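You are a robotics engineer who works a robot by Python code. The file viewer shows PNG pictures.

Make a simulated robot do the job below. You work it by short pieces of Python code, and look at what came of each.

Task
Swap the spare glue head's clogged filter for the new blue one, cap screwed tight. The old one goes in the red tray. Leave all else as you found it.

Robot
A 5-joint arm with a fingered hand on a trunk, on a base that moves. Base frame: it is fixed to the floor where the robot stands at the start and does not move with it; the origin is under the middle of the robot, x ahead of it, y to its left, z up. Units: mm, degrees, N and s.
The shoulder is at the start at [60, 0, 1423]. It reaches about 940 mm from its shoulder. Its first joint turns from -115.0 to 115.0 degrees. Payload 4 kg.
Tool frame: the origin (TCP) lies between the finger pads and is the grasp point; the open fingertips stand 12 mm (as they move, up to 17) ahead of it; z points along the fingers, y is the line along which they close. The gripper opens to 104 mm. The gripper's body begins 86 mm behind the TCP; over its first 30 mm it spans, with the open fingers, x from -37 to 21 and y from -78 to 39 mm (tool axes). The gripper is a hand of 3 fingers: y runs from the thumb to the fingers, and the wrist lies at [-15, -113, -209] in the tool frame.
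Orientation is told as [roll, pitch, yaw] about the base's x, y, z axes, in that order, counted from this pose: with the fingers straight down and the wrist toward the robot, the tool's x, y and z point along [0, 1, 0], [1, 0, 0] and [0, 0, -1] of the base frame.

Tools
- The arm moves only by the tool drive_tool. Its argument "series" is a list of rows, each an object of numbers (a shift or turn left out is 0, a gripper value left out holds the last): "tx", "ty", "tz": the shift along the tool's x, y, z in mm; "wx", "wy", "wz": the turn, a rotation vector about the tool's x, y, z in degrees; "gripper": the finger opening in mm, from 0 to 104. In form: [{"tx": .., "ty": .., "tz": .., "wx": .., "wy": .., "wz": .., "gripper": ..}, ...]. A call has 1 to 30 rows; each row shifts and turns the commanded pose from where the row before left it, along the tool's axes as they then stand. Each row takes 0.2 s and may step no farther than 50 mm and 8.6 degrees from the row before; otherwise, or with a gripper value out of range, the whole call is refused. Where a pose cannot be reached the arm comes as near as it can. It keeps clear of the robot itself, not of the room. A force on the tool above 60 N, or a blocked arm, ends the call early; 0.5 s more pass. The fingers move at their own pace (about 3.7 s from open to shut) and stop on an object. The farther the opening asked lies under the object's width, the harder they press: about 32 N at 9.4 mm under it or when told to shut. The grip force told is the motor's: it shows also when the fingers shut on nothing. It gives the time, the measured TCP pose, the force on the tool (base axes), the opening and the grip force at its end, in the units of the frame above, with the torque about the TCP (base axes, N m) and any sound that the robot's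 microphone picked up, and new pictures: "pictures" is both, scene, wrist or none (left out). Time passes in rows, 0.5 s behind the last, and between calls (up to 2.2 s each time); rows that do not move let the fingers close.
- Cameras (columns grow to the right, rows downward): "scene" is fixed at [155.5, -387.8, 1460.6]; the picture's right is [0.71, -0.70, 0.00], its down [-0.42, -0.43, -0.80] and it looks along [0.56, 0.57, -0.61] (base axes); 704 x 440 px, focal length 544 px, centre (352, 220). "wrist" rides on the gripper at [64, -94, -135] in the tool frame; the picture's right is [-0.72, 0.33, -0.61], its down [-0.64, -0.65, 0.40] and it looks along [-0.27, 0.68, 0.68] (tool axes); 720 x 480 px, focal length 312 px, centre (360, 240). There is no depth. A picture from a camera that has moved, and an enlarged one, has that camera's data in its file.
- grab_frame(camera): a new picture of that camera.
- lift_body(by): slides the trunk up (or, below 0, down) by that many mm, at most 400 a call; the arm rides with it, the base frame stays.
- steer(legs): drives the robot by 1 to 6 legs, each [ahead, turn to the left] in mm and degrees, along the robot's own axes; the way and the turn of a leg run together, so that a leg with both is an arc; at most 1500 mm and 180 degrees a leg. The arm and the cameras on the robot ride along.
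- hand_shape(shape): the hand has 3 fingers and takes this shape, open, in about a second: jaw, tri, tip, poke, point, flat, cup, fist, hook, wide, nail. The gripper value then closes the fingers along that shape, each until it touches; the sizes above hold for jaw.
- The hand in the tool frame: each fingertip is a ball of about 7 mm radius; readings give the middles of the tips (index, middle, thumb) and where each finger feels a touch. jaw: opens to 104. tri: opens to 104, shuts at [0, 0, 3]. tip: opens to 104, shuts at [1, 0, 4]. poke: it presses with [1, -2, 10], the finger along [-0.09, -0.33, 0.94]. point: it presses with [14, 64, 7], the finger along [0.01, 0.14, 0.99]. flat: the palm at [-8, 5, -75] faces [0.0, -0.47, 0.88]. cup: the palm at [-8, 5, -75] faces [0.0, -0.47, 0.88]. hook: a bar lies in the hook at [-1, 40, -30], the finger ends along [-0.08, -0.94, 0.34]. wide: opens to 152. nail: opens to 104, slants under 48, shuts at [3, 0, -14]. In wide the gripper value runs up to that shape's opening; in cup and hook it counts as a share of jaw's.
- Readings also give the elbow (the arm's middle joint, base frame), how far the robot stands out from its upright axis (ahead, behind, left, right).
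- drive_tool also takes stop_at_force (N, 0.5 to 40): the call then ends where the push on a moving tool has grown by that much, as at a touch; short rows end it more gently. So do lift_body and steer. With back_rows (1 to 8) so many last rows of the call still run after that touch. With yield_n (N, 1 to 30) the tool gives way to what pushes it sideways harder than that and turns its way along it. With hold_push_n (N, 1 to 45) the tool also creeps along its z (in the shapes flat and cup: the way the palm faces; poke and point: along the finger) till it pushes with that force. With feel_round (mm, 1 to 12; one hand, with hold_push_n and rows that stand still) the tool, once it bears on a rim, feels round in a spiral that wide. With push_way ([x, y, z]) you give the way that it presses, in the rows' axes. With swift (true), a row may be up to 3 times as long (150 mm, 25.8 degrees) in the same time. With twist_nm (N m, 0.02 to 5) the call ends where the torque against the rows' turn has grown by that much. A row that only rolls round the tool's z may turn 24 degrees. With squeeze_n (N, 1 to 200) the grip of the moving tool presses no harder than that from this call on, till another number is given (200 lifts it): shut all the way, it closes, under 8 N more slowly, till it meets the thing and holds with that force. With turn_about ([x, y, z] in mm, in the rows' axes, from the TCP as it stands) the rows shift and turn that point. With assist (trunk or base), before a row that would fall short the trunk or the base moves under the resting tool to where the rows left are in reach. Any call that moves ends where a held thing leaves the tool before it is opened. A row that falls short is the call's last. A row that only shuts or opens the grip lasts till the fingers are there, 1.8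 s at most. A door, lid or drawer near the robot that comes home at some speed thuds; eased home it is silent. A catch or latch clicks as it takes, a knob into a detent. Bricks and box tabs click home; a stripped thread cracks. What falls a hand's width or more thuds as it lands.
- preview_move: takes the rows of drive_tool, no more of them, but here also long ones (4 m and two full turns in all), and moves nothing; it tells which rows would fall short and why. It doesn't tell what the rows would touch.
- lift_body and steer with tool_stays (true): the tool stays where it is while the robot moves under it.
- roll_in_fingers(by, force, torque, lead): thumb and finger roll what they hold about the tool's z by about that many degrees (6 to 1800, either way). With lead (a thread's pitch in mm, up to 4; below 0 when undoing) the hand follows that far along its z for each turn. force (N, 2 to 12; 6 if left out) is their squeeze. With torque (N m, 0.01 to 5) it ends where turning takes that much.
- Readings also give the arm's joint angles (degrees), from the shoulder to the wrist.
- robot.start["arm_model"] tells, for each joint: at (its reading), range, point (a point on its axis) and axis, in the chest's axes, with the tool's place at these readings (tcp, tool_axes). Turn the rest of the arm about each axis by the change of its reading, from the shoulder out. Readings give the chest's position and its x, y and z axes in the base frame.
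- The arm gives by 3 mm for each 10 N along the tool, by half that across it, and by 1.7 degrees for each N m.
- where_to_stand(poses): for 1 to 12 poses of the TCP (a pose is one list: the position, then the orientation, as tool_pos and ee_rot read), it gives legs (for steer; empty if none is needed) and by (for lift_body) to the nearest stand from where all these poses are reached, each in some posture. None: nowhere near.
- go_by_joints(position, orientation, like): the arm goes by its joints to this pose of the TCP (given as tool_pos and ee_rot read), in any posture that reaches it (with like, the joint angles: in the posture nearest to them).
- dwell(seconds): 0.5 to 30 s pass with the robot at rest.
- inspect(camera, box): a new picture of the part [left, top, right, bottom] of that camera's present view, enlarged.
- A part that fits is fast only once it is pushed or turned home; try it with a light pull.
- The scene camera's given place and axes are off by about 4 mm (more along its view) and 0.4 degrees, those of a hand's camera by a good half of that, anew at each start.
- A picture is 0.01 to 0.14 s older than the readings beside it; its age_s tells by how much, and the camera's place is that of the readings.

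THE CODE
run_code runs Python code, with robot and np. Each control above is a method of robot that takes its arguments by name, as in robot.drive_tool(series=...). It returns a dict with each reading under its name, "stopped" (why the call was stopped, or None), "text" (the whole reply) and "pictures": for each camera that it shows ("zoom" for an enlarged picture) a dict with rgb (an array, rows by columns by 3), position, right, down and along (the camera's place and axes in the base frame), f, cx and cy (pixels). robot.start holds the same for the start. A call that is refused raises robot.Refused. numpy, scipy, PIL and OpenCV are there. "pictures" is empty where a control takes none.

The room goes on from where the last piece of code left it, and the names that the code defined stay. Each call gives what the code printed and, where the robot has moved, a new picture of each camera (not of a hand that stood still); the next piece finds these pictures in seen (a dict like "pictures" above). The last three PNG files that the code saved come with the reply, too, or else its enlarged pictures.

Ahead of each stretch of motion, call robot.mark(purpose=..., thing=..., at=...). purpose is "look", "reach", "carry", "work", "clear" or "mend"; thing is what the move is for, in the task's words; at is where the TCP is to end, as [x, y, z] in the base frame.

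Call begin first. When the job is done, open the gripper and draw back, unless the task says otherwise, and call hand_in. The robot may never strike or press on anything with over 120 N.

Request:
begin()

```text
The code runs in /workdir/runs/start0.
clock: 0.0
tool_pos: [281.3, 190.5, 752.9]
ee_rot: [9.9, -56.9, 29.2]
contact_force: [-0.3, 0.7, -0.5]
wrist_torque: [-0.01, 0.02, 0.0]
width: 103.5
grip_force: 0.1
shape: jaw
fingertips: [[6.0, 57.2, 3.4], [-10.6, 58.7, 4.0], [-0.4, -59.0, 2.0]]
joint angles: [-37.0, 148.4, 0.0, 52.6, 0.0, -115.2, 5.4]
elbow: [173.9, 88.9, 1114.5]
trunk travel left (down, up): [-936.0, 54.0]
robot x, y, heading: [-3.0, -1.1, 0.0]
stands out: [330.0, 286.0, 326.0, 326.0]
chest position: [0.7, -0.7, 1422.8]
chest axes: [[1.0, 0.0, 0.0], [0.0, 1.0, -0.0001], [0.0, 0.0001, 1.0]]
at 0 s; pictures: scene, wrist
```

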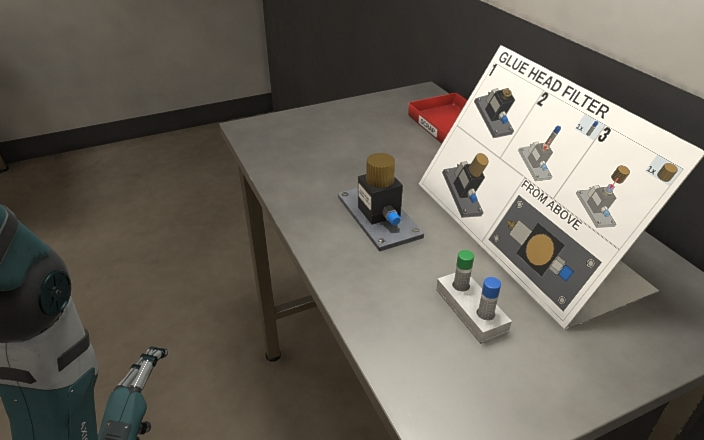

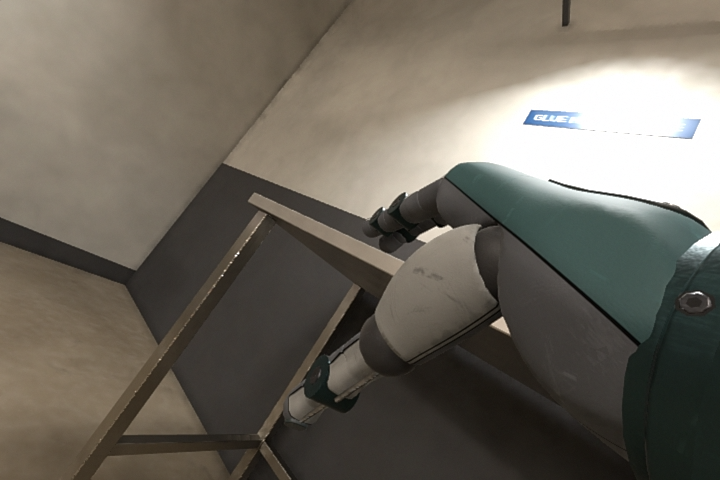

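```python
print(robot.start['text'])
print(robot.start['arm_model'])
from PIL import Image
for k,v in robot.start['pictures'].items():
    print(k,{a:b for a,b in v.items() if a!='rgb'})
def zoom(cam,box,name):
    r=robot.inspect(camera=cam,box=box)
    p=r['pictures']['zoom']
    Image.fromarray(np.array(p['rgb']).astype('uint8')).save(name)
    print(name,np.array(p['rgb']).shape,{a:b for a,b in p.items() if a!='rgb'})
    return p
z1=zoom('scene',[410,35,704,335],'card.png')
z2=zoom('scene',[325,140,440,255],'head.png')
z3=zoom('scene',[420,235,530,350],'rack.png')
```

```text
clock: 0.0
tool_pos: [281.3, 190.5, 752.9]
ee_rot: [9.9, -56.9, 29.2]
contact_force: [-0.3, 0.7, -0.5]
wrist_torque: [-0.01, 0.02, 0.0]
width: 103.5
grip_force: 0.1
shape: jaw
fingertips: [[6.0, 57.2, 3.4], [-10.6, 58.7, 4.0], [-0.4, -59.0, 2.0]]
joint angles: [-37.0, 148.4, 0.0, 52.6, 0.0, -115.2, 5.4]
elbow: [173.9, 88.9, 1114.5]
trunk travel left (down, up): [-936.0, 54.0]
robot x, y, heading: [-3.0, -1.1, 0.0]
stands out: [330.0, 286.0, 326.0, 326.0]
chest position: [0.7, -0.7, 1422.8]
chest axes: [[1.0, 0.0, 0.0], [0.0, 1.0, -0.0001], [0.0, 0.0001, 1.0]]
{'at': [-37.02, 148.44, 0.0, 52.6, 0.0, -115.17, 5.37], 'range': [[-112.0, 112.0], [-18.0, 155.0], [0.0, 0.0], [2.0, 147.0], [0.0, 0.0], [-115.0, 115.0], [-172.0, 172.0]], 'point': [[60.0, -0.2, -99.9], [60.0, -0.2, 0.1], [102.5, 31.9, -86.7], [176.4, 87.6, -308.7], [171.7, 84.1, -428.0], [102.6, 32.0, -653.1], [158.3, 74.0, -648.0]], 'axis': [[0.0, 0.0001, -1.0], [-0.602, 0.7985, 0.0001], [0.0, 0.0, 0.0], [-0.602, 0.7985, 0.0001], [0.0, 0.0, 0.0], [-0.602, 0.7985, 0.0001], [0.7964, 0.6005, 0.0719]], 'slides': [False, False, False, False, False, False, False], 'tcp': [280.9, 189.4, -669.8], 'tool_axes': [[-0.6048, 0.7909, 0.0934], [0.4786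, 0.2672, 0.8364], [0.6365, 0.5505, -0.5402]]}
scene {'position': array([ 155.5, -387.8, 1460.6]), 'right': array([ 0.7149, -0.6992,  0.    ]), 'down': array([-0.4234, -0.4329, -0.7959]), 'along': array([ 0.5565,  0.5689, -0.6055]), 'f': 544.4, 'cx': 352.0, 'cy': 220.0, 'age_s': 0.047}
wrist {'position': array([111. , 140.2, 753.1]), 'right': array([ 0.2003, -0.8192,  0.5375]), 'down': array([ 0.3323, -0.4593, -0.8238]), 'along': array([0.9217, 0.3435, 0.1802]), 'f': 311.8, 'cx': 360.0, 'cy': 240.0, 'age_s': 0.015}
card.png (440, 704, 3) {'position': array([ 155.5, -387.8, 1460.6]), 'right': array([ 0.7149, -0.6992,  0.    ]), 'down': array([-0.4234, -0.4329, -0.7959]), 'along': array([ 0.5565,  0.5689, -0.6055]), 'f': 798.4, 'cx': 187.7, 'cy': 271.3, 'age_s': 0.047}
head.png (440, 704, 3) {'position': array([ 155.5, -387.8, 1460.6]), 'right': array([ 0.7149, -0.6992,  0.    ]), 'down': array([-0.4234, -0.4329, -0.7959]), 'along': array([ 0.5565,  0.5689, -0.6055]), 'f': 2082.8, 'cx': 235.3, 'cy': 306.1, 'age_s': 0.047}
rack.png (440, 704, 3) {'position': array([ 155.5, -387.8, 1460.6]), 'right': array([ 0.7149, -0.6992,  0.    ]), 'down': array([-0.4234, -0.4329, -0.7959]), 'along': array([ 0.5565,  0.5689, -0.6055]), 'f': 2082.8, 'cx': -118.6, 'cy': -57.4, 'age_s': 0.047}
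at 0 s; pictures: card.png, head.png, rack.png
```

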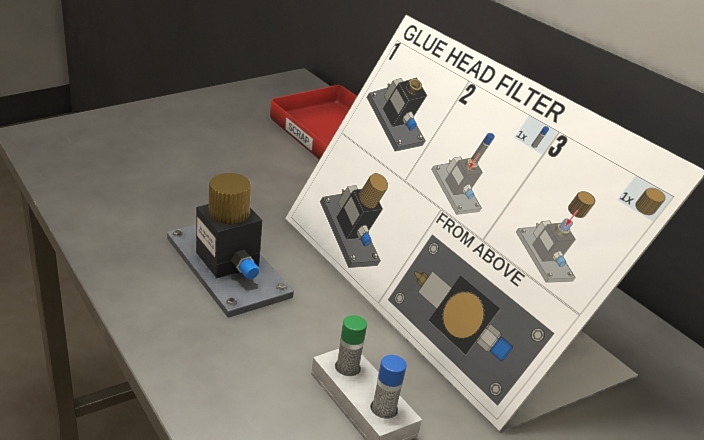

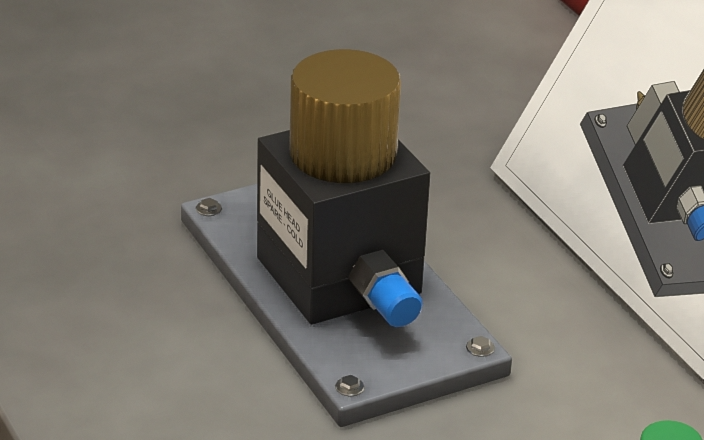

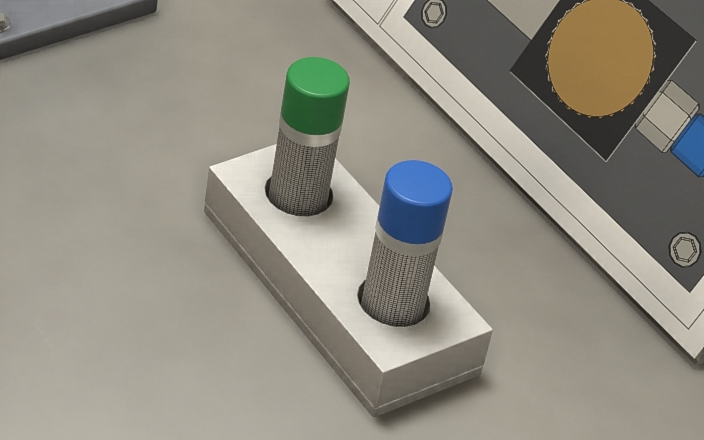

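```python
z4=zoom('scene',[465,65,610,190],'card1.png')
z5=zoom('scene',[560,120,704,235],'card2.png')
z6=zoom('scene',[390,70,500,160],'tray.png')
```

```text
card1.png (440, 704, 3) {'position': array([ 155.5, -387.8, 1460.6]), 'right': array([ 0.7149, -0.6992,  0.    ]), 'down': array([-0.4234, -0.4329, -0.7959]), 'along': array([ 0.5565,  0.5689, -0.6055]), 'f': 1916.2, 'cx': -301.0, 'cy': 545.6, 'age_s': 0.047}
card2.png (440, 704, 3) {'position': array([ 155.5, -387.8, 1460.6]), 'right': array([ 0.7149, -0.6992,  0.    ]), 'down': array([-0.4234, -0.4329, -0.7959]), 'along': array([ 0.5565,  0.5689, -0.6055]), 'f': 2082.8, 'cx': -642.8, 'cy': 382.6, 'age_s': 0.047}
tray.png (440, 704, 3) {'position': array([ 155.5, -387.8, 1460.6]), 'right': array([ 0.7149, -0.6992,  0.    ]), 'down': array([-0.4234, -0.4329, -0.7959]), 'along': array([ 0.5565,  0.5689, -0.6055]), 'f': 2661.4, 'cx': -102.7, 'cy': 733.3, 'age_s': 0.047}
at 0 s; pictures: card1.png, card2.png, tray.png
```

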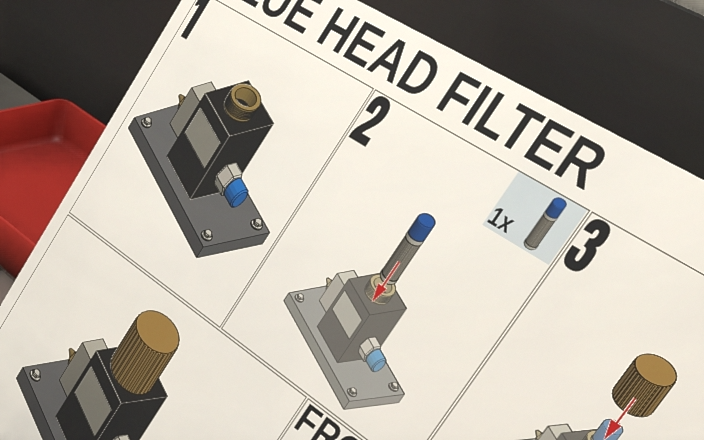

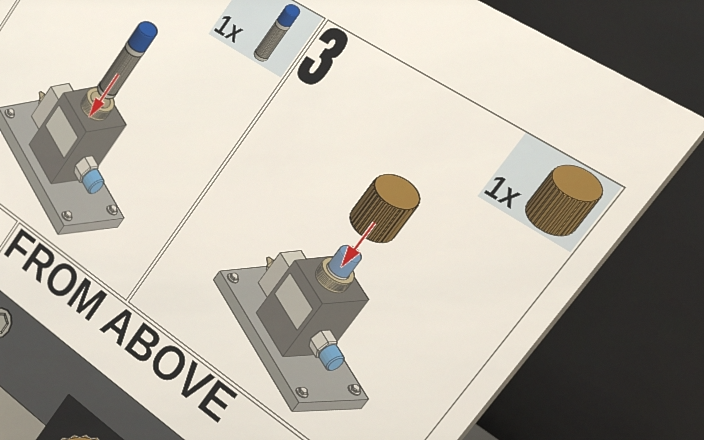

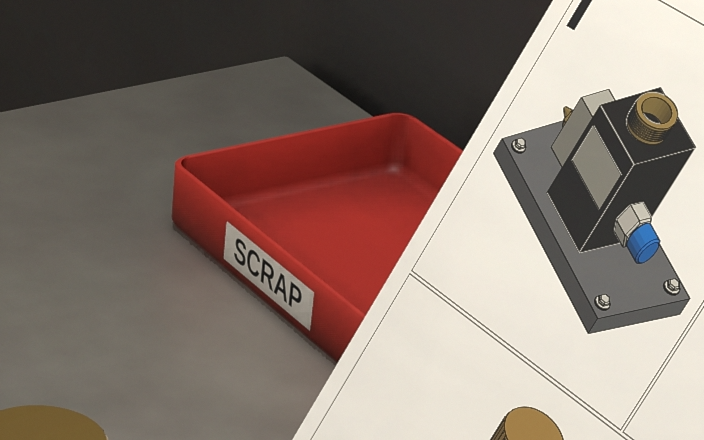

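```python
S=robot.start['pictures']['scene']; W0=robot.start['pictures']['wrist']
def ray(p,u,v):
    d=np.array(p['along'])+np.array(p['right'])*(u-p['cx'])/p['f']+np.array(p['down'])*(v-p['cy'])/p['f']
    return np.array(p['position'],float),d/np.linalg.norm(d)
def onz(p,u,v,z):
    o,d=ray(p,u,v); return o+d*(z-o[2])/d[2]
def tri(*obs):
    A=np.zeros((3,3));b=np.zeros(3)
    for p,u,v in obs:
        o,d=ray(p,u,v);M=np.eye(3)-np.outer(d,d);A+=M;b+=M@o
    x=np.linalg.solve(A,b)
    return x,[np.linalg.norm(np.cross(x-ray(p,u,v)[0],ray(p,u,v)[1])) for p,u,v in obs]
def proj(p,X):
    d=np.array(X,float)-np.array(p['position']);z=d@np.array(p['along'])
    return np.stack([p['cx']+p['f']*(d@np.array(p['right']))/z,p['cy']+p['f']*(d@np.array(p['down']))/z],-1)
np.set_printoptions(precision=2,suppress=True)
za=zoom('scene',[190,100,290,170],'a.png')
zb=zoom('wrist',[220,170,340,250],'b.png')
zc=zoom('scene',[230,310,330,380],'c.png')
print(tri((S,220,124),(W0,252,193)))
print(onz(S,272,360,0))
```

```text
a.png (440, 704, 3) {'position': array([ 155.5, -387.8, 1460.6]), 'right': array([ 0.71, -0.7 ,  0.  ]), 'down': array([-0.42, -0.43, -0.8 ]), 'along': array([ 0.56,  0.57, -0.61]), 'f': 3421.8, 'cx': 1056.0, 'cy': 754.3, 'age_s': 0.047}
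b.png (480, 720, 3) {'position': array([111. , 140.2, 753.1]), 'right': array([ 0.2 , -0.82,  0.54]), 'down': array([ 0.33, -0.46, -0.82]), 'along': array([0.92, 0.34, 0.18]), 'f': 1871.0, 'cx': 840.0, 'cy': 420.0, 'age_s': 0.015}
c.png (440, 704, 3) {'position': array([ 155.5, -387.8, 1460.6]), 'right': array([ 0.71, -0.7 ,  0.  ]), 'down': array([-0.42, -0.43, -0.8 ]), 'along': array([ 0.56,  0.57, -0.61]), 'f': 3421.8, 'cx': 804.6, 'cy': -565.7, 'age_s': 0.047}
(array([760.09, 697.47, 845.6 ]), [np.float64(5.428365575258765), np.float64(5.428365575258854)])
[773.08 622.36  -0.  ]
at 0 s; pictures: a.png, b.png, c.png
```

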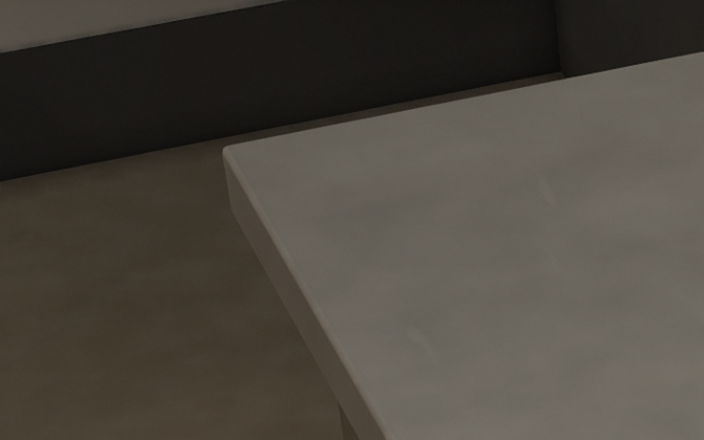

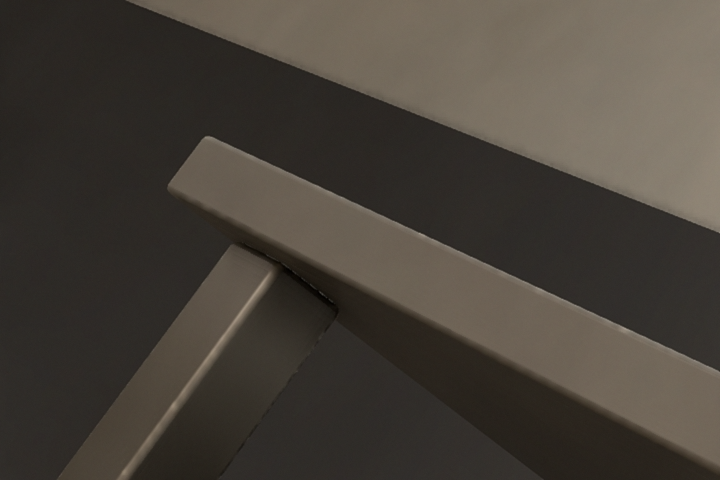

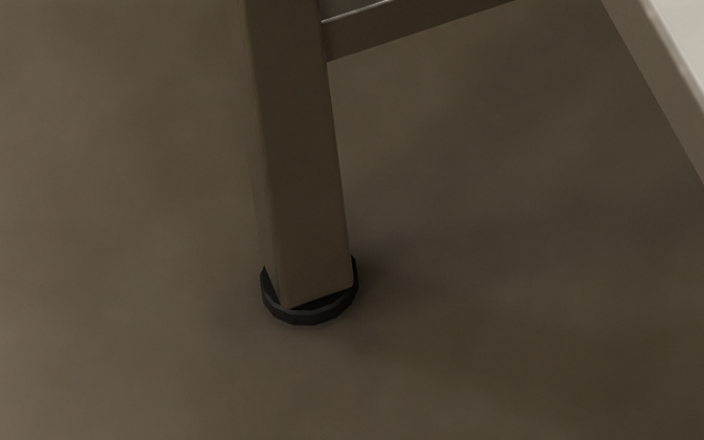

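```python
print(tri((za,225,148),(zb,207,136)))
print(tri((za,231,207),(zb,167,188)))
print('foot',onz(zc,288,308,10),onz(zc,353,286,10))
for H in (845,860):
    print('H',H)
    print('table',onz(za,225,148,H),onz(S,401,439,H),onz(z6,287,57,H),onz(S,703,378,H),onz(S,581,439,H))
    print('plate',[onz(z2,*p,H) for p in [(181,222),(341,427),(511,375)]])
    print('rack',[onz(z3,*p,H) for p in [(205,211),(377,417),(482,372)]])
    print('tray',[onz(z6,*p,H) for p in [(172,222),(334,362)]],[onz(z6,*p,H+30) for p in [(176,160),(402,114),(463,150)]])
    print('card',[onz(S,*p,H) for p in [(419,184),(565,329),(659,290)]])
def height(p,base,u,v):
    o,d=ray(p,u,v)
    t=((np.array(base[:2])-o[:2])@d[:2])/(d[:2]@d[:2])
    return o+d*t
H=850
b=onz(z2,341,427,H);pt=height(z2,b,340,410);print(b,pt)
b=onz(z2,311,323,pt[2]);bt=height(z2,b,313,201);print(b,bt)
cs=[onz(z2,*p,bt[2]) for p in [(258,139),(313,201),(430,172)]];print(cs)
c=(cs[0]+cs[2])/2;print(c,height(z2,c,345,76))
ct=height(z2,c,345,76)
print(np.linalg.norm(onz(z2,290,76,ct[2])-onz(z2,400,76,ct[2])))
b=onz(z3,377,417,H);rt=height(z3,b,383,373);print(b,rt)
hb=onz(z3,394,301,rt[2]);hg=onz(z3,299,192,rt[2]);print(hb,hg)
ft=height(z3,hb,418,182);print(ft,height(z3,hg,318,77))
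print(np.linalg.norm(onz(z3,385,180,ft[2])-onz(z3,452,184,ft[2])))
```

```text
(array([757.05, 690.52, 849.88]), [np.float64(4.164883298271305), np.float64(4.164883298271382)])
(array([757.97, 692.98, 822.61]), [np.float64(3.0570415018373724), np.float64(3.0570415018373613)])
foot [766.18 623.71  10.  ] [799.5 611.2  10. ]
H 845
table [762.39 692.91 845.  ] [ 455.11 -167.13  845.  ] [1329.1   492.32  845.  ] [ 813.82 -393.35  845.  ] [ 612.31 -320.87  845.  ]
plate [array([751.34, 261.35, 845.  ]), array([692.23,  92.33, 845.  ]), array([776.26,  62.36, 845.  ])]
rack [array([688.46, -36.14, 845.  ]), array([ 648.56, -150.  ,  845.  ]), array([ 695.73, -165.4 ,  845.  ])]
tray [array([1123.43,  400.95,  845.  ]), array([1067.92,  252.83,  845.  ])] [array([1130.35,  406.76,  875.  ]), array([1257.04,  360.46,  875.  ]), array([1244.01,  312.05,  875.  ])]
card [array([904.29, 181.71, 845.  ]), array([ 760.3 , -219.86,  845.  ]), array([ 942.75, -284.36,  845.  ])]
H 860
table [747.6  666.58 860.  ] [ 447.81 -172.51  860.  ] [1300.51  470.87  860.  ] [ 797.78 -393.22  860.  ] [ 601.18 -322.5   860.  ]
plate [array([736.82, 245.53, 860.  ]), array([679.15,  80.63, 860.  ]), array([761.13,  51.39, 860.  ])]
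rack [array([675.47, -44.71, 860.  ]), array([ 636.55, -155.8 ,  860.  ]), array([ 682.56, -170.82,  860.  ])]
tray [array([1099.85,  381.74,  860.  ]), array([1045.69,  237.22,  860.  ])] [array([1105.38,  386.4 ,  890.  ]), array([1228.82,  341.29,  890.  ]), array([1216.13,  294.12,  890.  ])]
card [array([886.04, 167.83, 860.  ]), array([ 745.56, -223.95,  860.  ]), array([ 923.57, -286.88,  860.  ])]
[687.87  88.43 850.  ] [687.37  88.99 859.95]
[723.85 142.2  859.95] [723.42 142.66 929.5 ]
[array([742.11, 196.6 , 929.5 ]), array([723.42, 142.66, 929.5 ]), array([778.9 , 121.41, 929.5 ])]
[760.51 159.   929.5 ] [760.21 159.33 972.27]
49.828237234949896
[ 644.56 -151.93  850.  ] [ 644.01 -150.81  873.96]
[ 676.66 -133.12  873.96] [698.89 -72.32 873.96]
[ 676.42 -132.61  935.95] [698.83 -72.22 935.01]
23.878726798446763
at 0 s; pictures: none, as the robot has not moved
```

```python
from scipy.spatial.transform import Rotation as Rot, Slerp
from scipy.optimize import least_squares
AM=robot.start['arm_model']
R0=np.array([[0,1,0],[1,0,0],[0,0,-1]],float).T
def rpy2R(e): return Rot.from_euler('xyz',e,degrees=True).as_matrix()@R0
def R2rpy(R): return Rot.from_matrix(R@R0.T).as_euler('xyz',degrees=True)
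print(rpy2R(robot.start['ee_rot']).T, AM['tool_axes'])
print(robot.start.keys())
def fk(q):
    p=np.array(AM['tcp'],float);R=Rot.from_matrix(np.array(AM['tool_axes']).T).as_matrix()
    for i in (6,5,3,1,0):
        a=np.array(AM['axis'][i]);a=a/np.linalg.norm(a);c=np.array(AM['point'][i])
        Q=Rot.from_rotvec(a*np.radians(q[i]-AM['at'][i])).as_matrix()
        p=c+Q@(p-c);R=Q@R
    return p,R
for q in ([0,60,0,90,0,-7,0],[20,60,0,90,0,-7,0]):
    p,R=fk(q);print(p,R2rpy(R))
def yawfor(p,sh):
    d=np.array(p[:2])-np.array(sh[:2]);return np.degrees(np.arctan2(d[1],d[0])-np.arcsin(15.1/np.linalg.norm(d)))
sh=[350,360]
ps=[[760,159,955],[760,159,1080],[676,-133,925],[1150,300,925]]
print(robot.where_to_stand(poses=[p+[0,0,float(yawfor(p,sh))] for p in ps])['text'])
print(robot.where_to_stand(poses=[[1150,300,925,0,0,10]])['text'])
# card top
n=np.array([.943,-.334,0]);t=np.array([.334,.943,0])
for (u,v),tt in (((500,45),467),((704,152),44)):
    o,d=ray(S,u,v);X=o+d*(tt-o@t)/(d@t);print(X,X@n)
```

```text
[[-0.61  0.79  0.09]
 [ 0.48  0.27  0.84]
 [ 0.64  0.55 -0.54]] [[-0.6048, 0.7909, 0.0934], [0.4786, 0.2672, 0.8364], [0.6365, 0.5505, -0.5402]]
dict_keys(['stopped', 'text', 'clock', 'tool_pos', 'ee_rot', 'contact_force', 'wrist_torque', 'width', 'grip_force', 'shape', 'fingertips', 'joint angles', 'elbow', 'trunk travel left (down, up)', 'robot x, y, heading', 'stands out', 'chest position', 'chest axes', 'pictures', 'arm_model'])
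[ 695.76   14.87 -360.17] [ 0.01  0.01 -0.  ]
[ 662.56 -203.48 -360.19] [  0.01   0.01 -20.  ]
legs: None
by: None
legs: [[0.0, 18.4], [474.3, 0.0], [0.0, -3.4]]
by: -200.0
[1038.01  127.58 1112.7 ] 936.231591490215
[ 894.1  -270.02 1111.79] 933.3282381900231
at 0 s; pictures: scene, wrist
```

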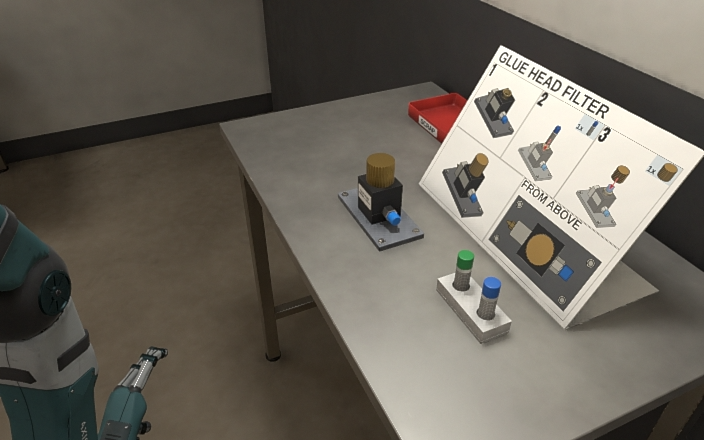

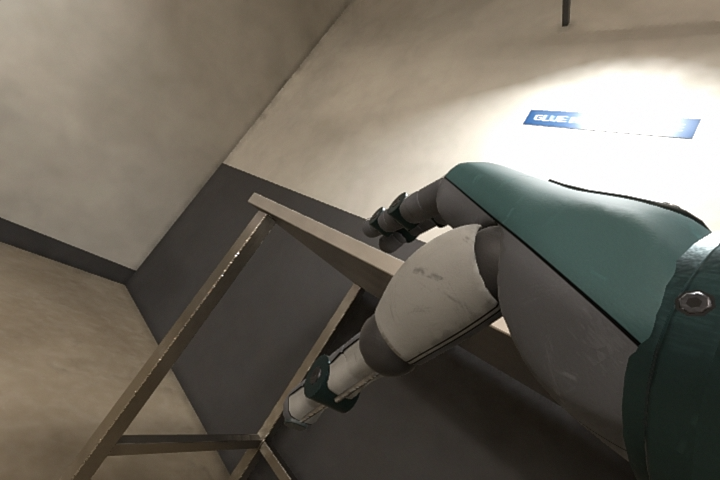

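```python
last=robot.start
def chest(r=None):
    r=r or last
    return np.array(r['chest position'],float),np.array(r['chest axes'],float).T
def shoulder(r=None):
    c,A=chest(r);return c+A@np.array([60,-0.2,0])
def Rdown(p): return rpy2R([0,0,yawfor(p,shoulder())])
def cur(r=None):
    r=r or last
    return np.array(r['tool_pos'],float),rpy2R(r['ee_rot'])
def ik(p,R,q0):
    idx=[0,1,3,5,6]
    def f(x):
        q=np.zeros(7);q[idx]=x;pp,RR=fk(q)
        return np.r_[pp-p,200*Rot.from_matrix(RR@R.T).as_rotvec()]
    s=least_squares(f,np.array(q0,float)[idx]);q=np.zeros(7);q[idx]=s.x;return q,np.abs(s.fun).max()
def rows_from(poses,grip=None,start=None):
    p,R=start or cur();rows=[]
    for i,(pp,RR) in enumerate(poses):
        d=R.T@(pp-p);w=np.degrees(Rot.from_matrix(R.T@RR).as_rotvec())
        row=dict(zip(('tx','ty','tz','wx','wy','wz'),[float(round(x,3)) for x in np.r_[d,w]]))
        g=grip[i] if isinstance(grip,(list,np.ndarray)) else grip
        if g is not None: row['gripper']=float(g)
        rows.append(row);p,R=pp,RR
    return rows
def show(r):
    global last
    last=r
    print(r['text'])
    return r
stand=np.array([350,285.]);hd=-10
Q=Rot.from_euler('z',hd,degrees=True).as_matrix()
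rel=Q.T@(np.array([760,159,1065.])-np.r_[stand,0]);print(rel)
Rt=Rdown(rel);c,A=chest()
q0=np.array(last['joint angles']);q1,e=ik(A.T@(rel-c),A.T@Rt,[0,60,0,110,0,-30,0]);print(q1,e)
N=16;poses=[]
for i in range(1,N+1):
    s=i/N;s=s*s*(3-2*s);p,R=fk(q0+(q1-q0)*s);poses.append((c+A@p,A@R))
    tip=poses[-1][0]+poses[-1][1]@np.array([0,74,11]);print(poses[-1][0],round(tip@n),round(tip[2]))
rows0=rows_from(poses)
print(max(np.linalg.norm([r['tx'],r['ty'],r['tz']]) for r in rows0),max(np.linalg.norm([r['wx'],r['wy'],r['wz']]) for r in rows0))
print(robot.preview_move(series=rows0)['text'])
shp=np.r_[stand,1423]+Q@np.array([60,0,0])
for P in ([760,159,955],[760,159,1080],[676,-133,925],[1140,310,925],[1140,310,1000]):
    P=np.array(P,float);print(P,ik(Q.T@(P-np.r_[stand,1423]),Q.T@rpy2R([0,0,yawfor(P,shp)]),[0,60,0,90,0,-10,0]))
```

```text
[ 425.65  -52.89 1065.  ]
[ 10.45  46.3    0.   142.35   0.   -45.65   0.  ] 0.010990638449638069
[289.27 190.79 753.4 ] 241 809
[309.59 195.34 754.32] 261 808
[340.61 199.68 757.72] 291 809
[379.21 200.44 765.52] 331 813
[421.37 194.53 779.41] 378 823
[462.3  179.91 800.28] 426 838
[497.06 156.22 828.  ] 472 860
[521.41 124.96 861.33] 510 887
[532.7   89.18 898.15] 537 917
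[530.52  52.75 935.83] 551 948
[516.74  19.34 971.72] 551 978
[ 495.1    -8.34 1003.53] 542 1004
[ 470.43  -29.03 1029.6 ] 526 1025
[ 447.75  -42.76 1048.91] 510 1041
[ 431.63  -50.42 1060.87] 497 1051
[ 425.65  -52.89 1065.  ] 492 1054
52.563751112339766 6.827642711800317
would fall short: row 2, 3, 4, 5, 6, 7, 8, 9, 10, 11, 12, 13, 14, 15, 16 (row 2: the arm would meet the robot's body; short by 21.0 mm and 2.0 degrees; another posture of the arm reaches the last pose; with assist the robot looks for a place from which the rows are in reach)
fingertips at the last pose, as now bent (base frame): [[484.0, -58.0, 1062.0], [481.0, -75.0, 1061.0], [367.0, -43.0, 1063.0]]
[760. 159. 955.] (array([ 10.55,  68.44,   0.  , 129.51,   0.  , -54.96,   0.01]), np.float64(0.05672124638599835))
[ 760.  159. 1080.] (array([ 10.55,  43.02,   0.  , 143.52,   0.  , -43.55,   0.01]), np.float64(0.06006839966863168))
[ 676. -133.  925.] (array([ 48.54,  72.63,   0.  , 107.22,   0.  , -36.87,   0.01]), np.float64(0.028196755414674767))
[1140.  310.  925.] (array([-11.61,  96.33,   0.  ,  36.63,   0.  ,  10.03,   0.01]), np.float64(0.04300242237149427))
[1140.  310. 1000.] (array([-11.61,  81.91,   0.  ,  53.16,   0.  ,   7.92,   0.01]), np.float64(0.04409485041512998))
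at 0 s; pictures: scene, wrist
```

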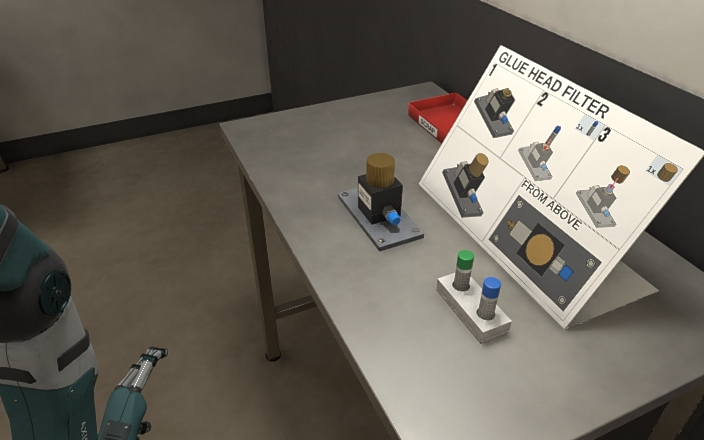

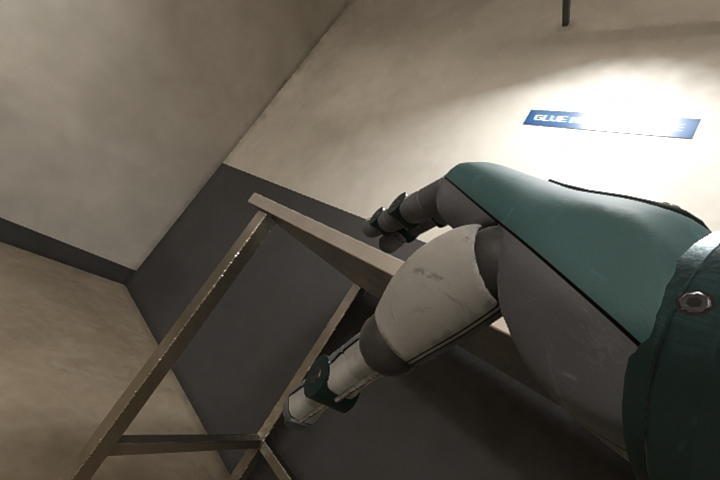

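```python
stand=np.array([345,330.]);hd=-10
Q=Rot.from_euler('z',hd,degrees=True).as_matrix()
rel=Q.T@(np.array([760,159,1055.])-np.r_[stand,0]);print(rel)
Rt=Rdown(rel)
q1,e=ik(A.T@(rel-c),A.T@Rt,[0,60,0,110,0,-30,0]);print(q1,e)
def pose_from(p,pitch,roll,qg):
    # feasible pose with TCP at p, roll axis pitch (sum of joints) and wrist roll
    c,A=chest()
    def f(x):
        return fk([x[0],x[1],0,x[2],0,pitch-x[1]-x[2],roll])[0]-A.T@(p-c)
    s=least_squares(f,[qg[0],qg[1],qg[3]]);x=s.x
    q=np.array([x[0],x[1],0,x[2],0,pitch-x[1]-x[2],roll]);pp,R=fk(q)
    return c+A@pp,A@R,q
p0,_=cur()
for ctrl in ([340,170,950],[380,200,900],[360,120,900]):
    N=14;poses=[];qg=q0;qs=[]
    for i in range(1,N+1):
        s=i/N;s=s*s*(3-2*s)
        p=(1-s)**2*p0+2*s*(1-s)*np.array(ctrl)+s*s*rel
        pp,R,qg=pose_from(p,85.8+(143-85.8)*s,5.4*(1-s),qg);poses.append((pp,R));qs.append(qg)
    print([(round((p+R@np.array([0,74,11]))@n),round((p+R@np.array([0,74,11]))[2])) for p,R in poses])
    print(np.array(qs)[:5])
    rows0=rows_from(poses)
    print(max(np.linalg.norm([r['tx'],r['ty'],r['tz']]) for r in rows0),max(np.linalg.norm([r['wx'],r['wy'],r['wz']]) for r in rows0))
    print(robot.preview_move(series=rows0)['text'])
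```

```text
[ 438.39  -96.34 1055.  ]
[ 16.4   48.31   0.   138.12   0.   -43.43   0.  ] 0.010826569706714232
[(235, 814), (242, 828), (254, 848), (271, 873), (293, 900), (320, 927), (351, 953), (385, 976), (418, 997), (450, 1013), (478, 1027), (500, 1036), (514, 1042), (519, 1044)]
[[ -37.05  146.18    0.     56.52    0.   -116.07    5.32]
 [ -36.13  140.59    0.     66.45    0.   -118.07    5.1 ]
 [ -34.47  133.37    0.     78.81    0.   -119.62    4.76]
 [ -31.9   125.39    0.     91.73    0.   -119.98    4.33]
 [ -28.26  116.96    0.    104.25    0.   -118.73    3.83]]
49.57296824883497 8.84479767999246
would fall short: row 1, 2, 3, 4, 5, 6, 7, 8, 9, 10, 11, 12, 13, 14 (row 1: joint 4 at its end (1 is at the shoulder); short by 6.0 mm and 1.0 degrees; another posture of the arm reaches the last pose; with assist the robot looks for a place from which the rows are in reach)
fingertips at the last pose, as now bent (base frame): [[496.0, -108.0, 1052.0], [492.0, -124.0, 1051.0], [382.0, -80.0, 1054.0]]
[(236, 812), (245, 822), (260, 838), (280, 857), (304, 879), (333, 903), (364, 928), (397, 952), (429, 976), (458, 998), (483, 1016), (503, 1031), (515, 1041), (519, 1044)]
[[ -37.05  146.41    0.     55.84    0.   -115.62    5.32]
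 [ -36.14  141.24    0.     64.35    0.   -116.61    5.1 ]
 [ -34.55  134.31    0.     75.26    0.   -117.02    4.76]
 [ -32.15  126.44    0.     86.97    0.   -116.27    4.33]
 [ -28.81  117.99    0.     98.62    0.   -114.13    3.83]]
52.072681071748164 8.77258850055102
would fall short: row 1, 2, 3, 4, 5, 6, 7, 8, 9, 10, 11, 12, 13, 14 (row 1: joint 4 at its end (1 is at the shoulder); short by 4.0 mm and 0.0 degrees; another posture of the arm reaches the last pose; with assist the robot looks for a place from which the rows are in reach)
fingertips at the last pose, as now bent (base frame): [[496.0, -108.0, 1052.0], [492.0, -124.0, 1051.0], [382.0, -80.0, 1053.0]]
[(236, 812), (247, 822), (263, 838), (285, 857), (311, 879), (341, 903), (372, 928), (404, 952), (435, 976), (462, 998), (486, 1016), (504, 1031), (515, 1041), (519, 1044)]
[[ -36.76  146.55    0.     55.91    0.   -115.83    5.32]
 [ -35.06  141.74    0.     64.6     0.   -117.36    5.1 ]
 [ -32.34  135.34    0.     75.73    0.   -118.53    4.76]
 [ -28.65  128.06    0.     87.7     0.   -118.62    4.33]
 [ -24.04  120.1     0.     99.6     0.   -117.22    3.83]]
48.73992253789495 8.523398735246404
would fall short: row 1, 2, 3, 4, 5, 6, 7, 8, 9, 10, 11, 12, 13, 14 (row 1: joint 4 at its end (1 is at the shoulder); short by 4.0 mm and 1.0 degrees; another posture of the arm reaches the last pose; with assist the robot looks for a place from which the rows are in reach)
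fingertips at the last pose, as now bent (base frame): [[495.0, -108.0, 1053.0], [491.0, -124.0, 1052.0], [381.0, -80.0, 1054.0]]
at 0 s; pictures: scene, wrist
```

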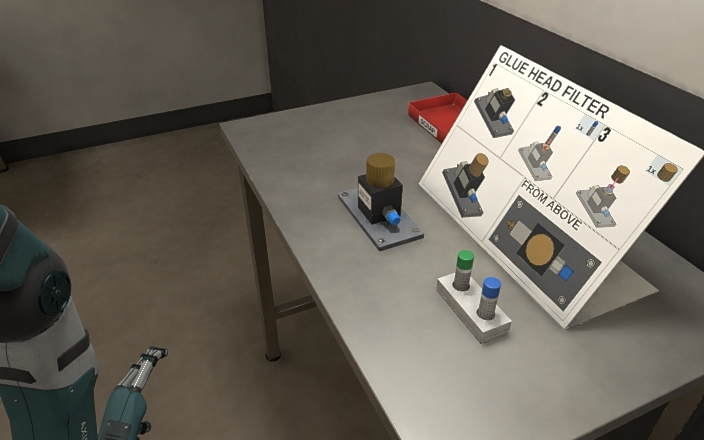

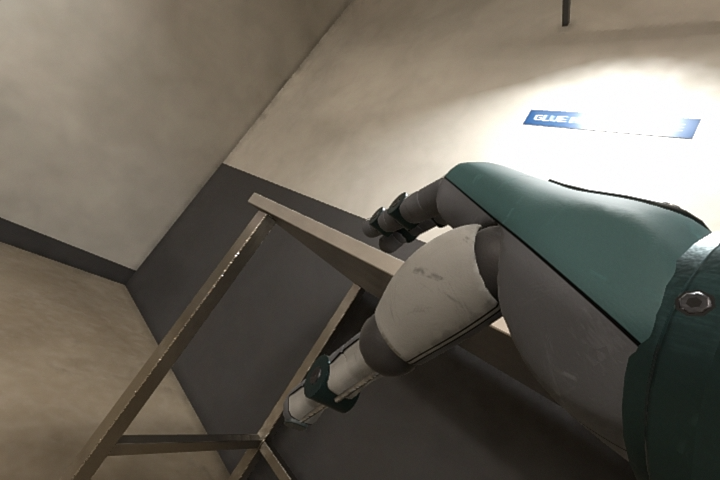

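```python
def pose_from6(p,q6,roll,qg):
    c,A=chest()
    def f(x): return fk([x[0],x[1],0,x[2],0,q6,roll])[0]-A.T@(p-c)
    x=least_squares(f,[qg[0],qg[1],qg[3]]).x
    q=np.array([x[0],x[1],0,x[2],0,q6,roll]);pp,R=fk(q)
    return c+A@pp,A@R,q
cand=[]
for ctrl in ([380,200,900],[420,220,880]):
    N=15;poses=[];qg=q0;qs=[]
    for i in range(1,N+1):
        u=i/N;s=0.5*u+0.5*u*u*(3-2*u)
        p=(1-s)**2*p0+2*s*(1-s)*np.array(ctrl)+s*s*rel
        pp,R,qg=pose_from6(p,q0[5]+(q1[5]-q0[5])*s,5.4*(1-s),qg);poses.append((pp,R));qs.append(qg)
    print([(round((p+R@np.array([0,74,11]))@n),round((p+R@np.array([0,74,11]))[2])) for p,R in poses])
    print([round(q[1]+q[3]+q[5]) for q in qs])
    rows0=rows_from(poses);cand.append(rows0)
    print(max(np.linalg.norm([r['tx'],r['ty'],r['tz']]) for r in rows0),max(np.linalg.norm([r['wx'],r['wy'],r['wz']]) for r in rows0))
    print(robot.preview_move(series=rows0)['text'])
```

```text
[(246, 810), (260, 817), (275, 828), (292, 841), (312, 857), (333, 875), (356, 894), (380, 914), (404, 936), (428, 957), (451, 978), (472, 998), (491, 1016), (507, 1032), (519, 1044)]
[97, 105, 111, 117, 122, 127, 131, 135, 138, 140, 141, 142, 143, 143, 143]
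41.308815003580044 11.591032438915871
would fall short: row 1, 2, 3, 4, 5, 6, 7, 8, 9, 10, 11, 12, 13, 14, 15 (row 1: the arm would meet the robot's body; short by 13.0 mm and 11.0 degrees; another posture of the arm reaches the last pose; with assist the robot looks for a place from which the rows are in reach)
fingertips at the last pose, as now bent (base frame): [[495.0, -108.0, 1052.0], [491.0, -125.0, 1052.0], [381.0, -80.0, 1054.0]]
[(248, 809), (264, 815), (282, 825), (303, 837), (324, 852), (347, 869), (371, 888), (394, 908), (418, 929), (440, 951), (461, 973), (480, 994), (496, 1013), (509, 1030), (519, 1044)]
[96, 103, 109, 114, 119, 124, 128, 132, 135, 138, 140, 142, 143, 143, 143]
42.670812987333626 10.489799283113095
would fall short: row 1, 2, 3, 4, 5, 6, 7, 8, 9, 10, 11, 12, 13, 14, 15 (row 1: the arm would meet the robot's body; short by 14.0 mm and 9.0 degrees; another posture of the arm reaches the last pose; with assist the robot looks for a place from which the rows are in reach)
fingertips at the last pose, as now bent (base frame): [[495.0, -107.0, 1053.0], [491.0, -124.0, 1052.0], [381.0, -80.0, 1054.0]]
at 0 s; pictures: scene, wrist
```

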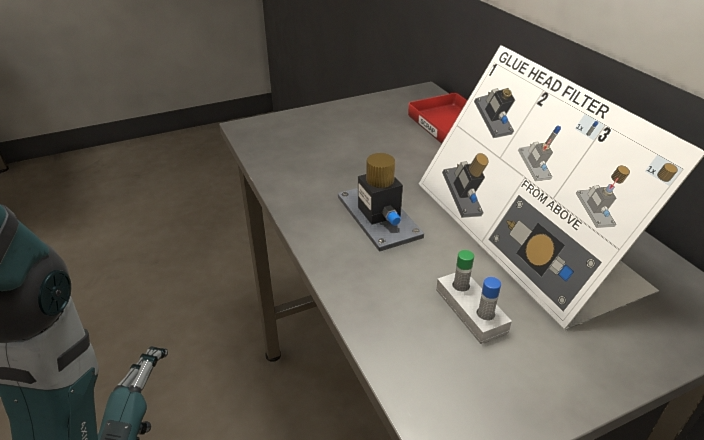

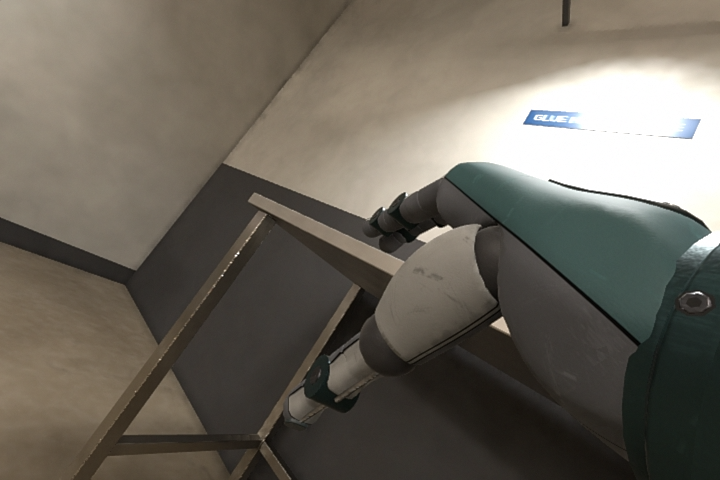

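```python
p0,Rc=cur()
print(robot.preview_move(series=[{'tx':0}])['text'])
out=np.array([.7985,.602,0])
for d in (out*30,out*30+[0,0,10],out*60+[0,0,20],out*100+[0,0,40]):
    print(d,robot.preview_move(series=rows_from([(p0+d,Rc)]))['text'])
print(robot.preview_move(series=rows_from([(rel,Rt)]))['text'])
print([p0+Rc@np.array(f) for f in last['fingertips']])
```

```text
every row is in reach
fingertips at the last pose, as now bent (base frame): [[307.0, 211.0, 801.0], [318.0, 199.0, 799.0], [254.0, 175.0, 703.0]]
[23.95 18.06  0.  ] would fall short: row 1 (row 1: the arm would meet the robot's body; short by 5.0 mm and 0.0 degrees; no clear posture reaches the last pose from here; with assist the robot looks for a place from which the rows are in reach)
fingertips at the last pose, as now bent (base frame): [[331.0, 229.0, 800.0], [342.0, 217.0, 799.0], [278.0, 193.0, 703.0]]
[23.95 18.06 10.  ] would fall short: row 1 (row 1: the arm would meet the robot's body; short by 21.0 mm and 0.0 degrees; no clear posture reaches the last pose from here; with assist the robot looks for a place from which the rows are in reach)
fingertips at the last pose, as now bent (base frame): [[331.0, 229.0, 810.0], [342.0, 217.0, 809.0], [278.0, 193.0, 713.0]]
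[47.91 36.12 20.  ] would fall short: row 1 (row 1: the arm would meet the robot's body; short by 53.0 mm and 0.0 degrees; no clear posture reaches the last pose from here; with assist the robot looks for a place from which the rows are in reach)
fingertips at the last pose, as now bent (base frame): [[355.0, 248.0, 820.0], [366.0, 235.0, 819.0], [302.0, 211.0, 722.0]]
[79.85 60.2  40.  ] would fall short: row 1 (row 1: the arm would meet the robot's body; short by 99.0 mm and 0.0 degrees; the last pose is in reach with the trunk moved by 50.0 mm; with assist the robot looks for a place from which the rows are in reach)
fingertips at the last pose, as now bent (base frame): [[387.0, 272.0, 840.0], [398.0, 259.0, 839.0], [334.0, 235.0, 742.0]]
would fall short: row 1 (row 1: joint 4 at its end (1 is at the shoulder); short by 445.0 mm and 75.0 degrees; another posture of the arm reaches the last pose; with assist the robot looks for a place from which the rows are in reach)
fingertips at the last pose, as now bent (base frame): [[495.0, -108.0, 1052.0], [491.0, -124.0, 1051.0], [381.0, -80.0, 1054.0]]
[array([307.09, 212.36, 799.55]), array([318.26, 199.98, 798.93]), array([254.69, 175.57, 702.36])]
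at 0 s; pictures: scene, wrist
```

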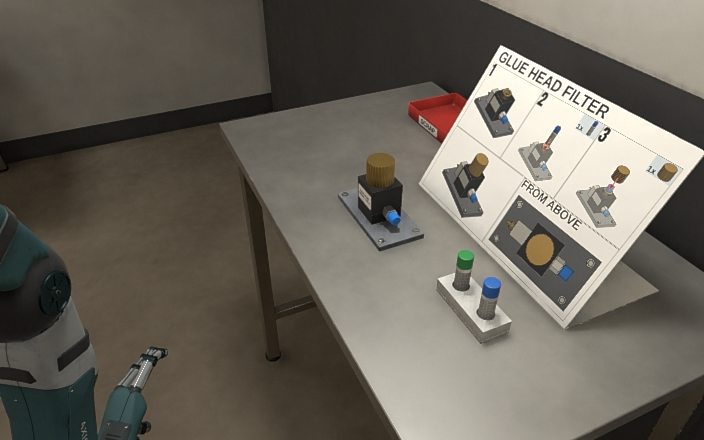

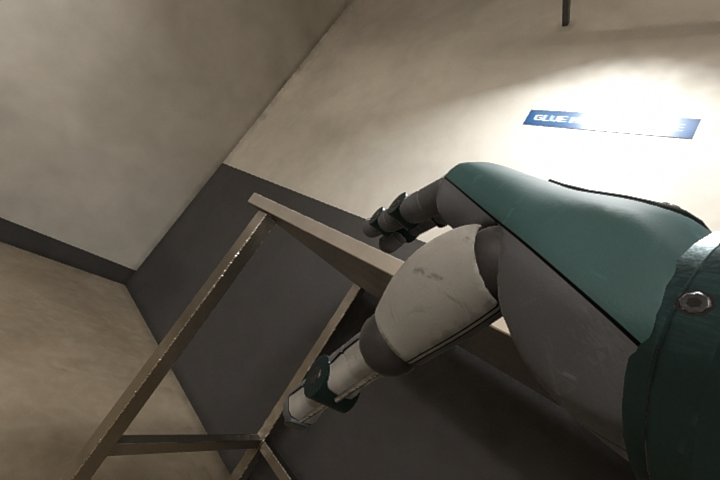

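```python
def jposes(qlist,step=4):
    c,A=chest();out=[]
    for a,b in zip(qlist[:-1],qlist[1:]):
        a=np.array(a,float);b=np.array(b,float);N=int(np.ceil(np.abs(b-a).max()/step))
        for i in range(1,N+1):
            p,R=fk(a+(b-a)*i/N);out.append((c+A@p,A@R))
    return out
def jprev(ql,step=4):
    c,A=chest();p,R=fk(ql[0])
    rows=rows_from(jposes(ql,step),start=(c+A@p,A@R))
    return len(rows),robot.preview_move(series=rows)['text'].split('\n')[0]
for j,d in ((0,37),(0,-30),(1,-20),(1,5),(3,-20),(3,20),(5,30),(6,30),(6,-30)):
    q=q0.copy();q[j]+=d;print(j,d,jprev([q0,q]))
for j0 in (-70,-50,-20,0,16):
    qa=q0.copy();qa[0]=j0;qa[5]+=3;qb=qa.copy();qb[1]-=60;qb[3]+=40;qb[5]+=30
    print(j0,int(np.ceil(abs(j0+37)/5)),jprev([q0,qa,qb],5))
```

```text
0 37 (10, "would fall short: row 3, 4, 5, 6, 7, 8, 9, 10 (row 3: the arm would meet the robot's body; short by 19.0 mm and 4.0 degrees; no clear posture reaches the last pose from here; it does with the base -200.0 mm ahead and 0.0 to the left and the trunk moved by -150.0; with assist the robot looks for a place from which the rows are in reach)")
0 -30 (8, 'every row is in reach')
1 -20 (5, "would fall short: row 1, 2, 3, 4, 5 (row 1: the arm would meet the robot's body; short by 31.0 mm and 2.0 degrees; the last pose is in reach with the trunk moved by -500.0 mm; with assist the robot looks for a place from which the rows are in reach)")
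1 5 (2, "would fall short: row 1, 2 (row 1: the arm would meet the robot's body; short by 19.0 mm and 1.0 degrees; no clear posture reaches the last pose from here; with assist the robot looks for a place from which the rows are in reach)")
3 -20 (5, 'every row is in reach')
3 20 (5, 'every row is in reach')
5 30 (8, 'every row is in reach')
6 30 (8, 'every row is in reach')
6 -30 (8, 'every row is in reach')
-70 7 (19, "would fall short: row 11, 12, 13, 14, 15, 16, 17, 18, 19 (row 11: the arm would meet the robot's body; short by 16.0 mm and 0.0 degrees; another posture of the arm reaches the last pose; with assist the robot looks for a place from which the rows are in reach)")
-50 3 (15, "would fall short: row 5, 6, 7, 8, 9, 10, 11, 12, 13, 14, 15 (row 5: the arm would meet the robot's body; short by 32.0 mm and 1.0 degrees; another posture of the arm reaches the last pose; with assist the robot looks for a place from which the rows are in reach)")
-20 4 (16, "would fall short: row 2, 3, 4, 5, 6, 7, 8, 9, 10, 11, 12, 13, 14, 15, 16 (row 2: the arm would meet the robot's body; short by 8.0 mm and 2.0 degrees; another posture of the arm reaches the last pose; with assist the robot looks for a place from which the rows are in reach)")
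0 8 (20, "would fall short: row 2, 3, 4, 5, 6, 7, 8, 9, 10, 11, 12, 13, 14, 15, 16, 17, 18, 19, 20 (row 2: the arm would meet the robot's body; short by 12.0 mm and 2.0 degrees; another posture of the arm reaches the last pose; with assist the robot looks for a place from which the rows are in reach)")
16 11 (23, "would fall short: row 2, 3, 4, 5, 6, 7, 8, 9, 10, 11, 12, 13, 14, 15, 16, 17, 18, 19, 20, 21, 22, 23 (row 2: the arm would meet the robot's body; short by 12.0 mm and 2.0 degrees; another posture of the arm reaches the last pose; with assist the robot looks for a place from which the rows are in reach)")
at 0 s; pictures: scene, wrist
```

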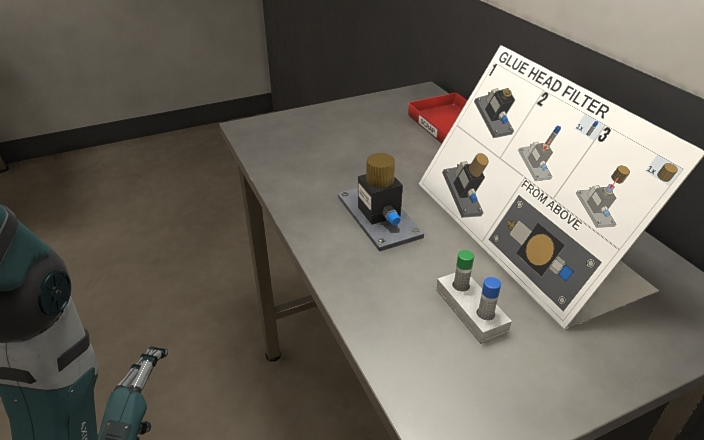

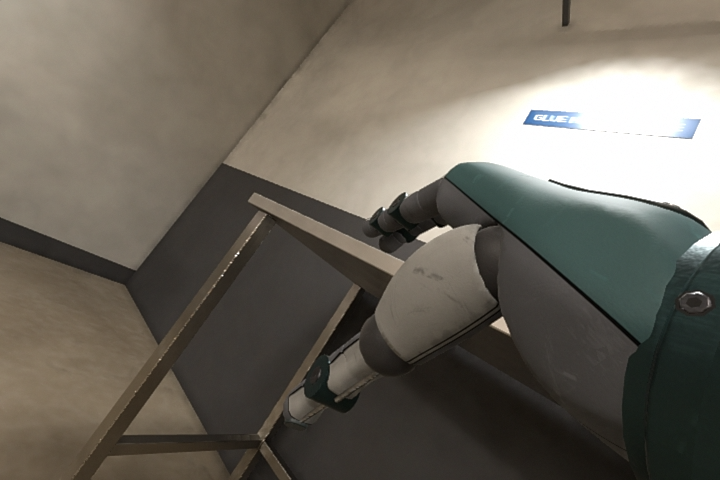

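```python
for j0 in (-60,-75,-80,-85,-90,-100,-110):
    qa=q0.copy();qa[0]=j0;qa[5]+=3;qb=qa.copy();qb[1]-=60;qb[3]+=40;qb[5]+=30
    print(j0,int(np.ceil(abs(j0+37)/5)),jprev([q0,qa,qb],5))
# is the band thin? jump across it in one long row
for d in (5,10,15,20,30,40,50,60):
    qb=q0.copy();qb[1]-=d;qb[3]+=d;qb[5]+=d/3
    print(d,jprev([q0,qb],100))
```

```text
-60 5 (17, "would fall short: row 8, 9, 10, 11, 12, 13, 14, 15, 16, 17 (row 8: the arm would meet the robot's body; short by 32.0 mm and 1.0 degrees; another posture of the arm reaches the last pose; with assist the robot looks for a place from which the rows are in reach)")
-75 8 (20, "would fall short: row 12, 13, 14, 15, 16, 17, 18, 19, 20 (row 12: the arm would meet the robot's body; short by 22.0 mm and 1.0 degrees; another posture of the arm reaches the last pose; with assist the robot looks for a place from which the rows are in reach)")
-80 9 (21, "would fall short: row 13, 14, 15, 16, 17, 18, 19, 20, 21 (row 13: the arm would meet the robot's body; short by 28.0 mm and 1.0 degrees; another posture of the arm reaches the last pose; with assist the robot looks for a place from which the rows are in reach)")
-85 10 (22, "would fall short: row 14, 15, 16, 17, 18, 19, 20, 21, 22 (row 14: the arm would meet the robot's body; short by 32.0 mm and 1.0 degrees; another posture of the arm reaches the last pose; with assist the robot looks for a place from which the rows are in reach)")
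-90 11 (23, "would fall short: row 15, 16, 17, 18, 19, 20, 21, 22, 23 (row 15: the arm would meet the robot's body; short by 31.0 mm and 1.0 degrees; another posture of the arm reaches the last pose; with assist the robot looks for a place from which the rows are in reach)")
-100 13 (25, "would fall short: row 12, 13, 14, 17, 18, 19, 20, 21, 22, 23, 24, 25 (row 12: the arm would meet the robot's body; short by 23.0 mm and 5.0 degrees; another posture of the arm reaches the last pose; with assist the robot looks for a place from which the rows are in reach)")
-110 15 (27, "would fall short: row 12, 13, 14, 15, 19, 20, 21, 22, 23, 24, 25, 26, 27 (row 12: the arm would meet the robot's body; short by 25.0 mm and 5.0 degrees; no clear posture reaches the last pose from here; with assist the robot looks for a place from which the rows are in reach)")
5 (1, "would fall short: row 1 (row 1: the arm would meet the robot's body; short by 19.0 mm and 1.0 degrees; no clear posture reaches the last pose from here; with assist the robot looks for a place from which the rows are in reach)")
10 (1, "would fall short: row 1 (row 1: the arm would meet the robot's body; short by 45.0 mm and 3.0 degrees; no clear posture reaches the last pose from here; with assist the robot looks for a place from which the rows are in reach)")
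15 (1, "would fall short: row 1 (row 1: the arm would meet the robot's body; short by 71.0 mm and 5.0 degrees; no clear posture reaches the last pose from here; with assist the robot looks for a place from which the rows are in reach)")
20 (1, "would fall short: row 1 (row 1: the arm would meet the robot's body; short by 96.0 mm and 6.0 degrees; no clear posture reaches the last pose from here; with assist the robot looks for a place from which the rows are in reach)")
30 (1, "would fall short: row 1 (row 1: the arm would meet the robot's body; short by 142.0 mm and 10.0 degrees; another posture of the arm reaches the last pose; with assist the robot looks for a place from which the rows are in reach)")
40 (1, "would fall short: row 1 (row 1: the arm would meet the robot's body; short by 185.0 mm and 13.0 degrees; another posture of the arm reaches the last pose; with assist the robot looks for a place from which the rows are in reach)")
50 (1, 'would fall short: row 1 (row 1: joint 4 at its end (1 is at the shoulder); short by 225.0 mm and 16.0 degrees; another posture of the arm reaches the last pose; with assist the robot looks for a place from which the rows are in reach)')
60 (1, 'would fall short: row 1 (row 1: joint 4 at its end (1 is at the shoulder); short by 263.0 mm and 20.0 degrees; another posture of the arm reaches the last pose; with assist the robot looks for a place from which the rows are in reach)')
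at 0 s; pictures: scene, wrist
```

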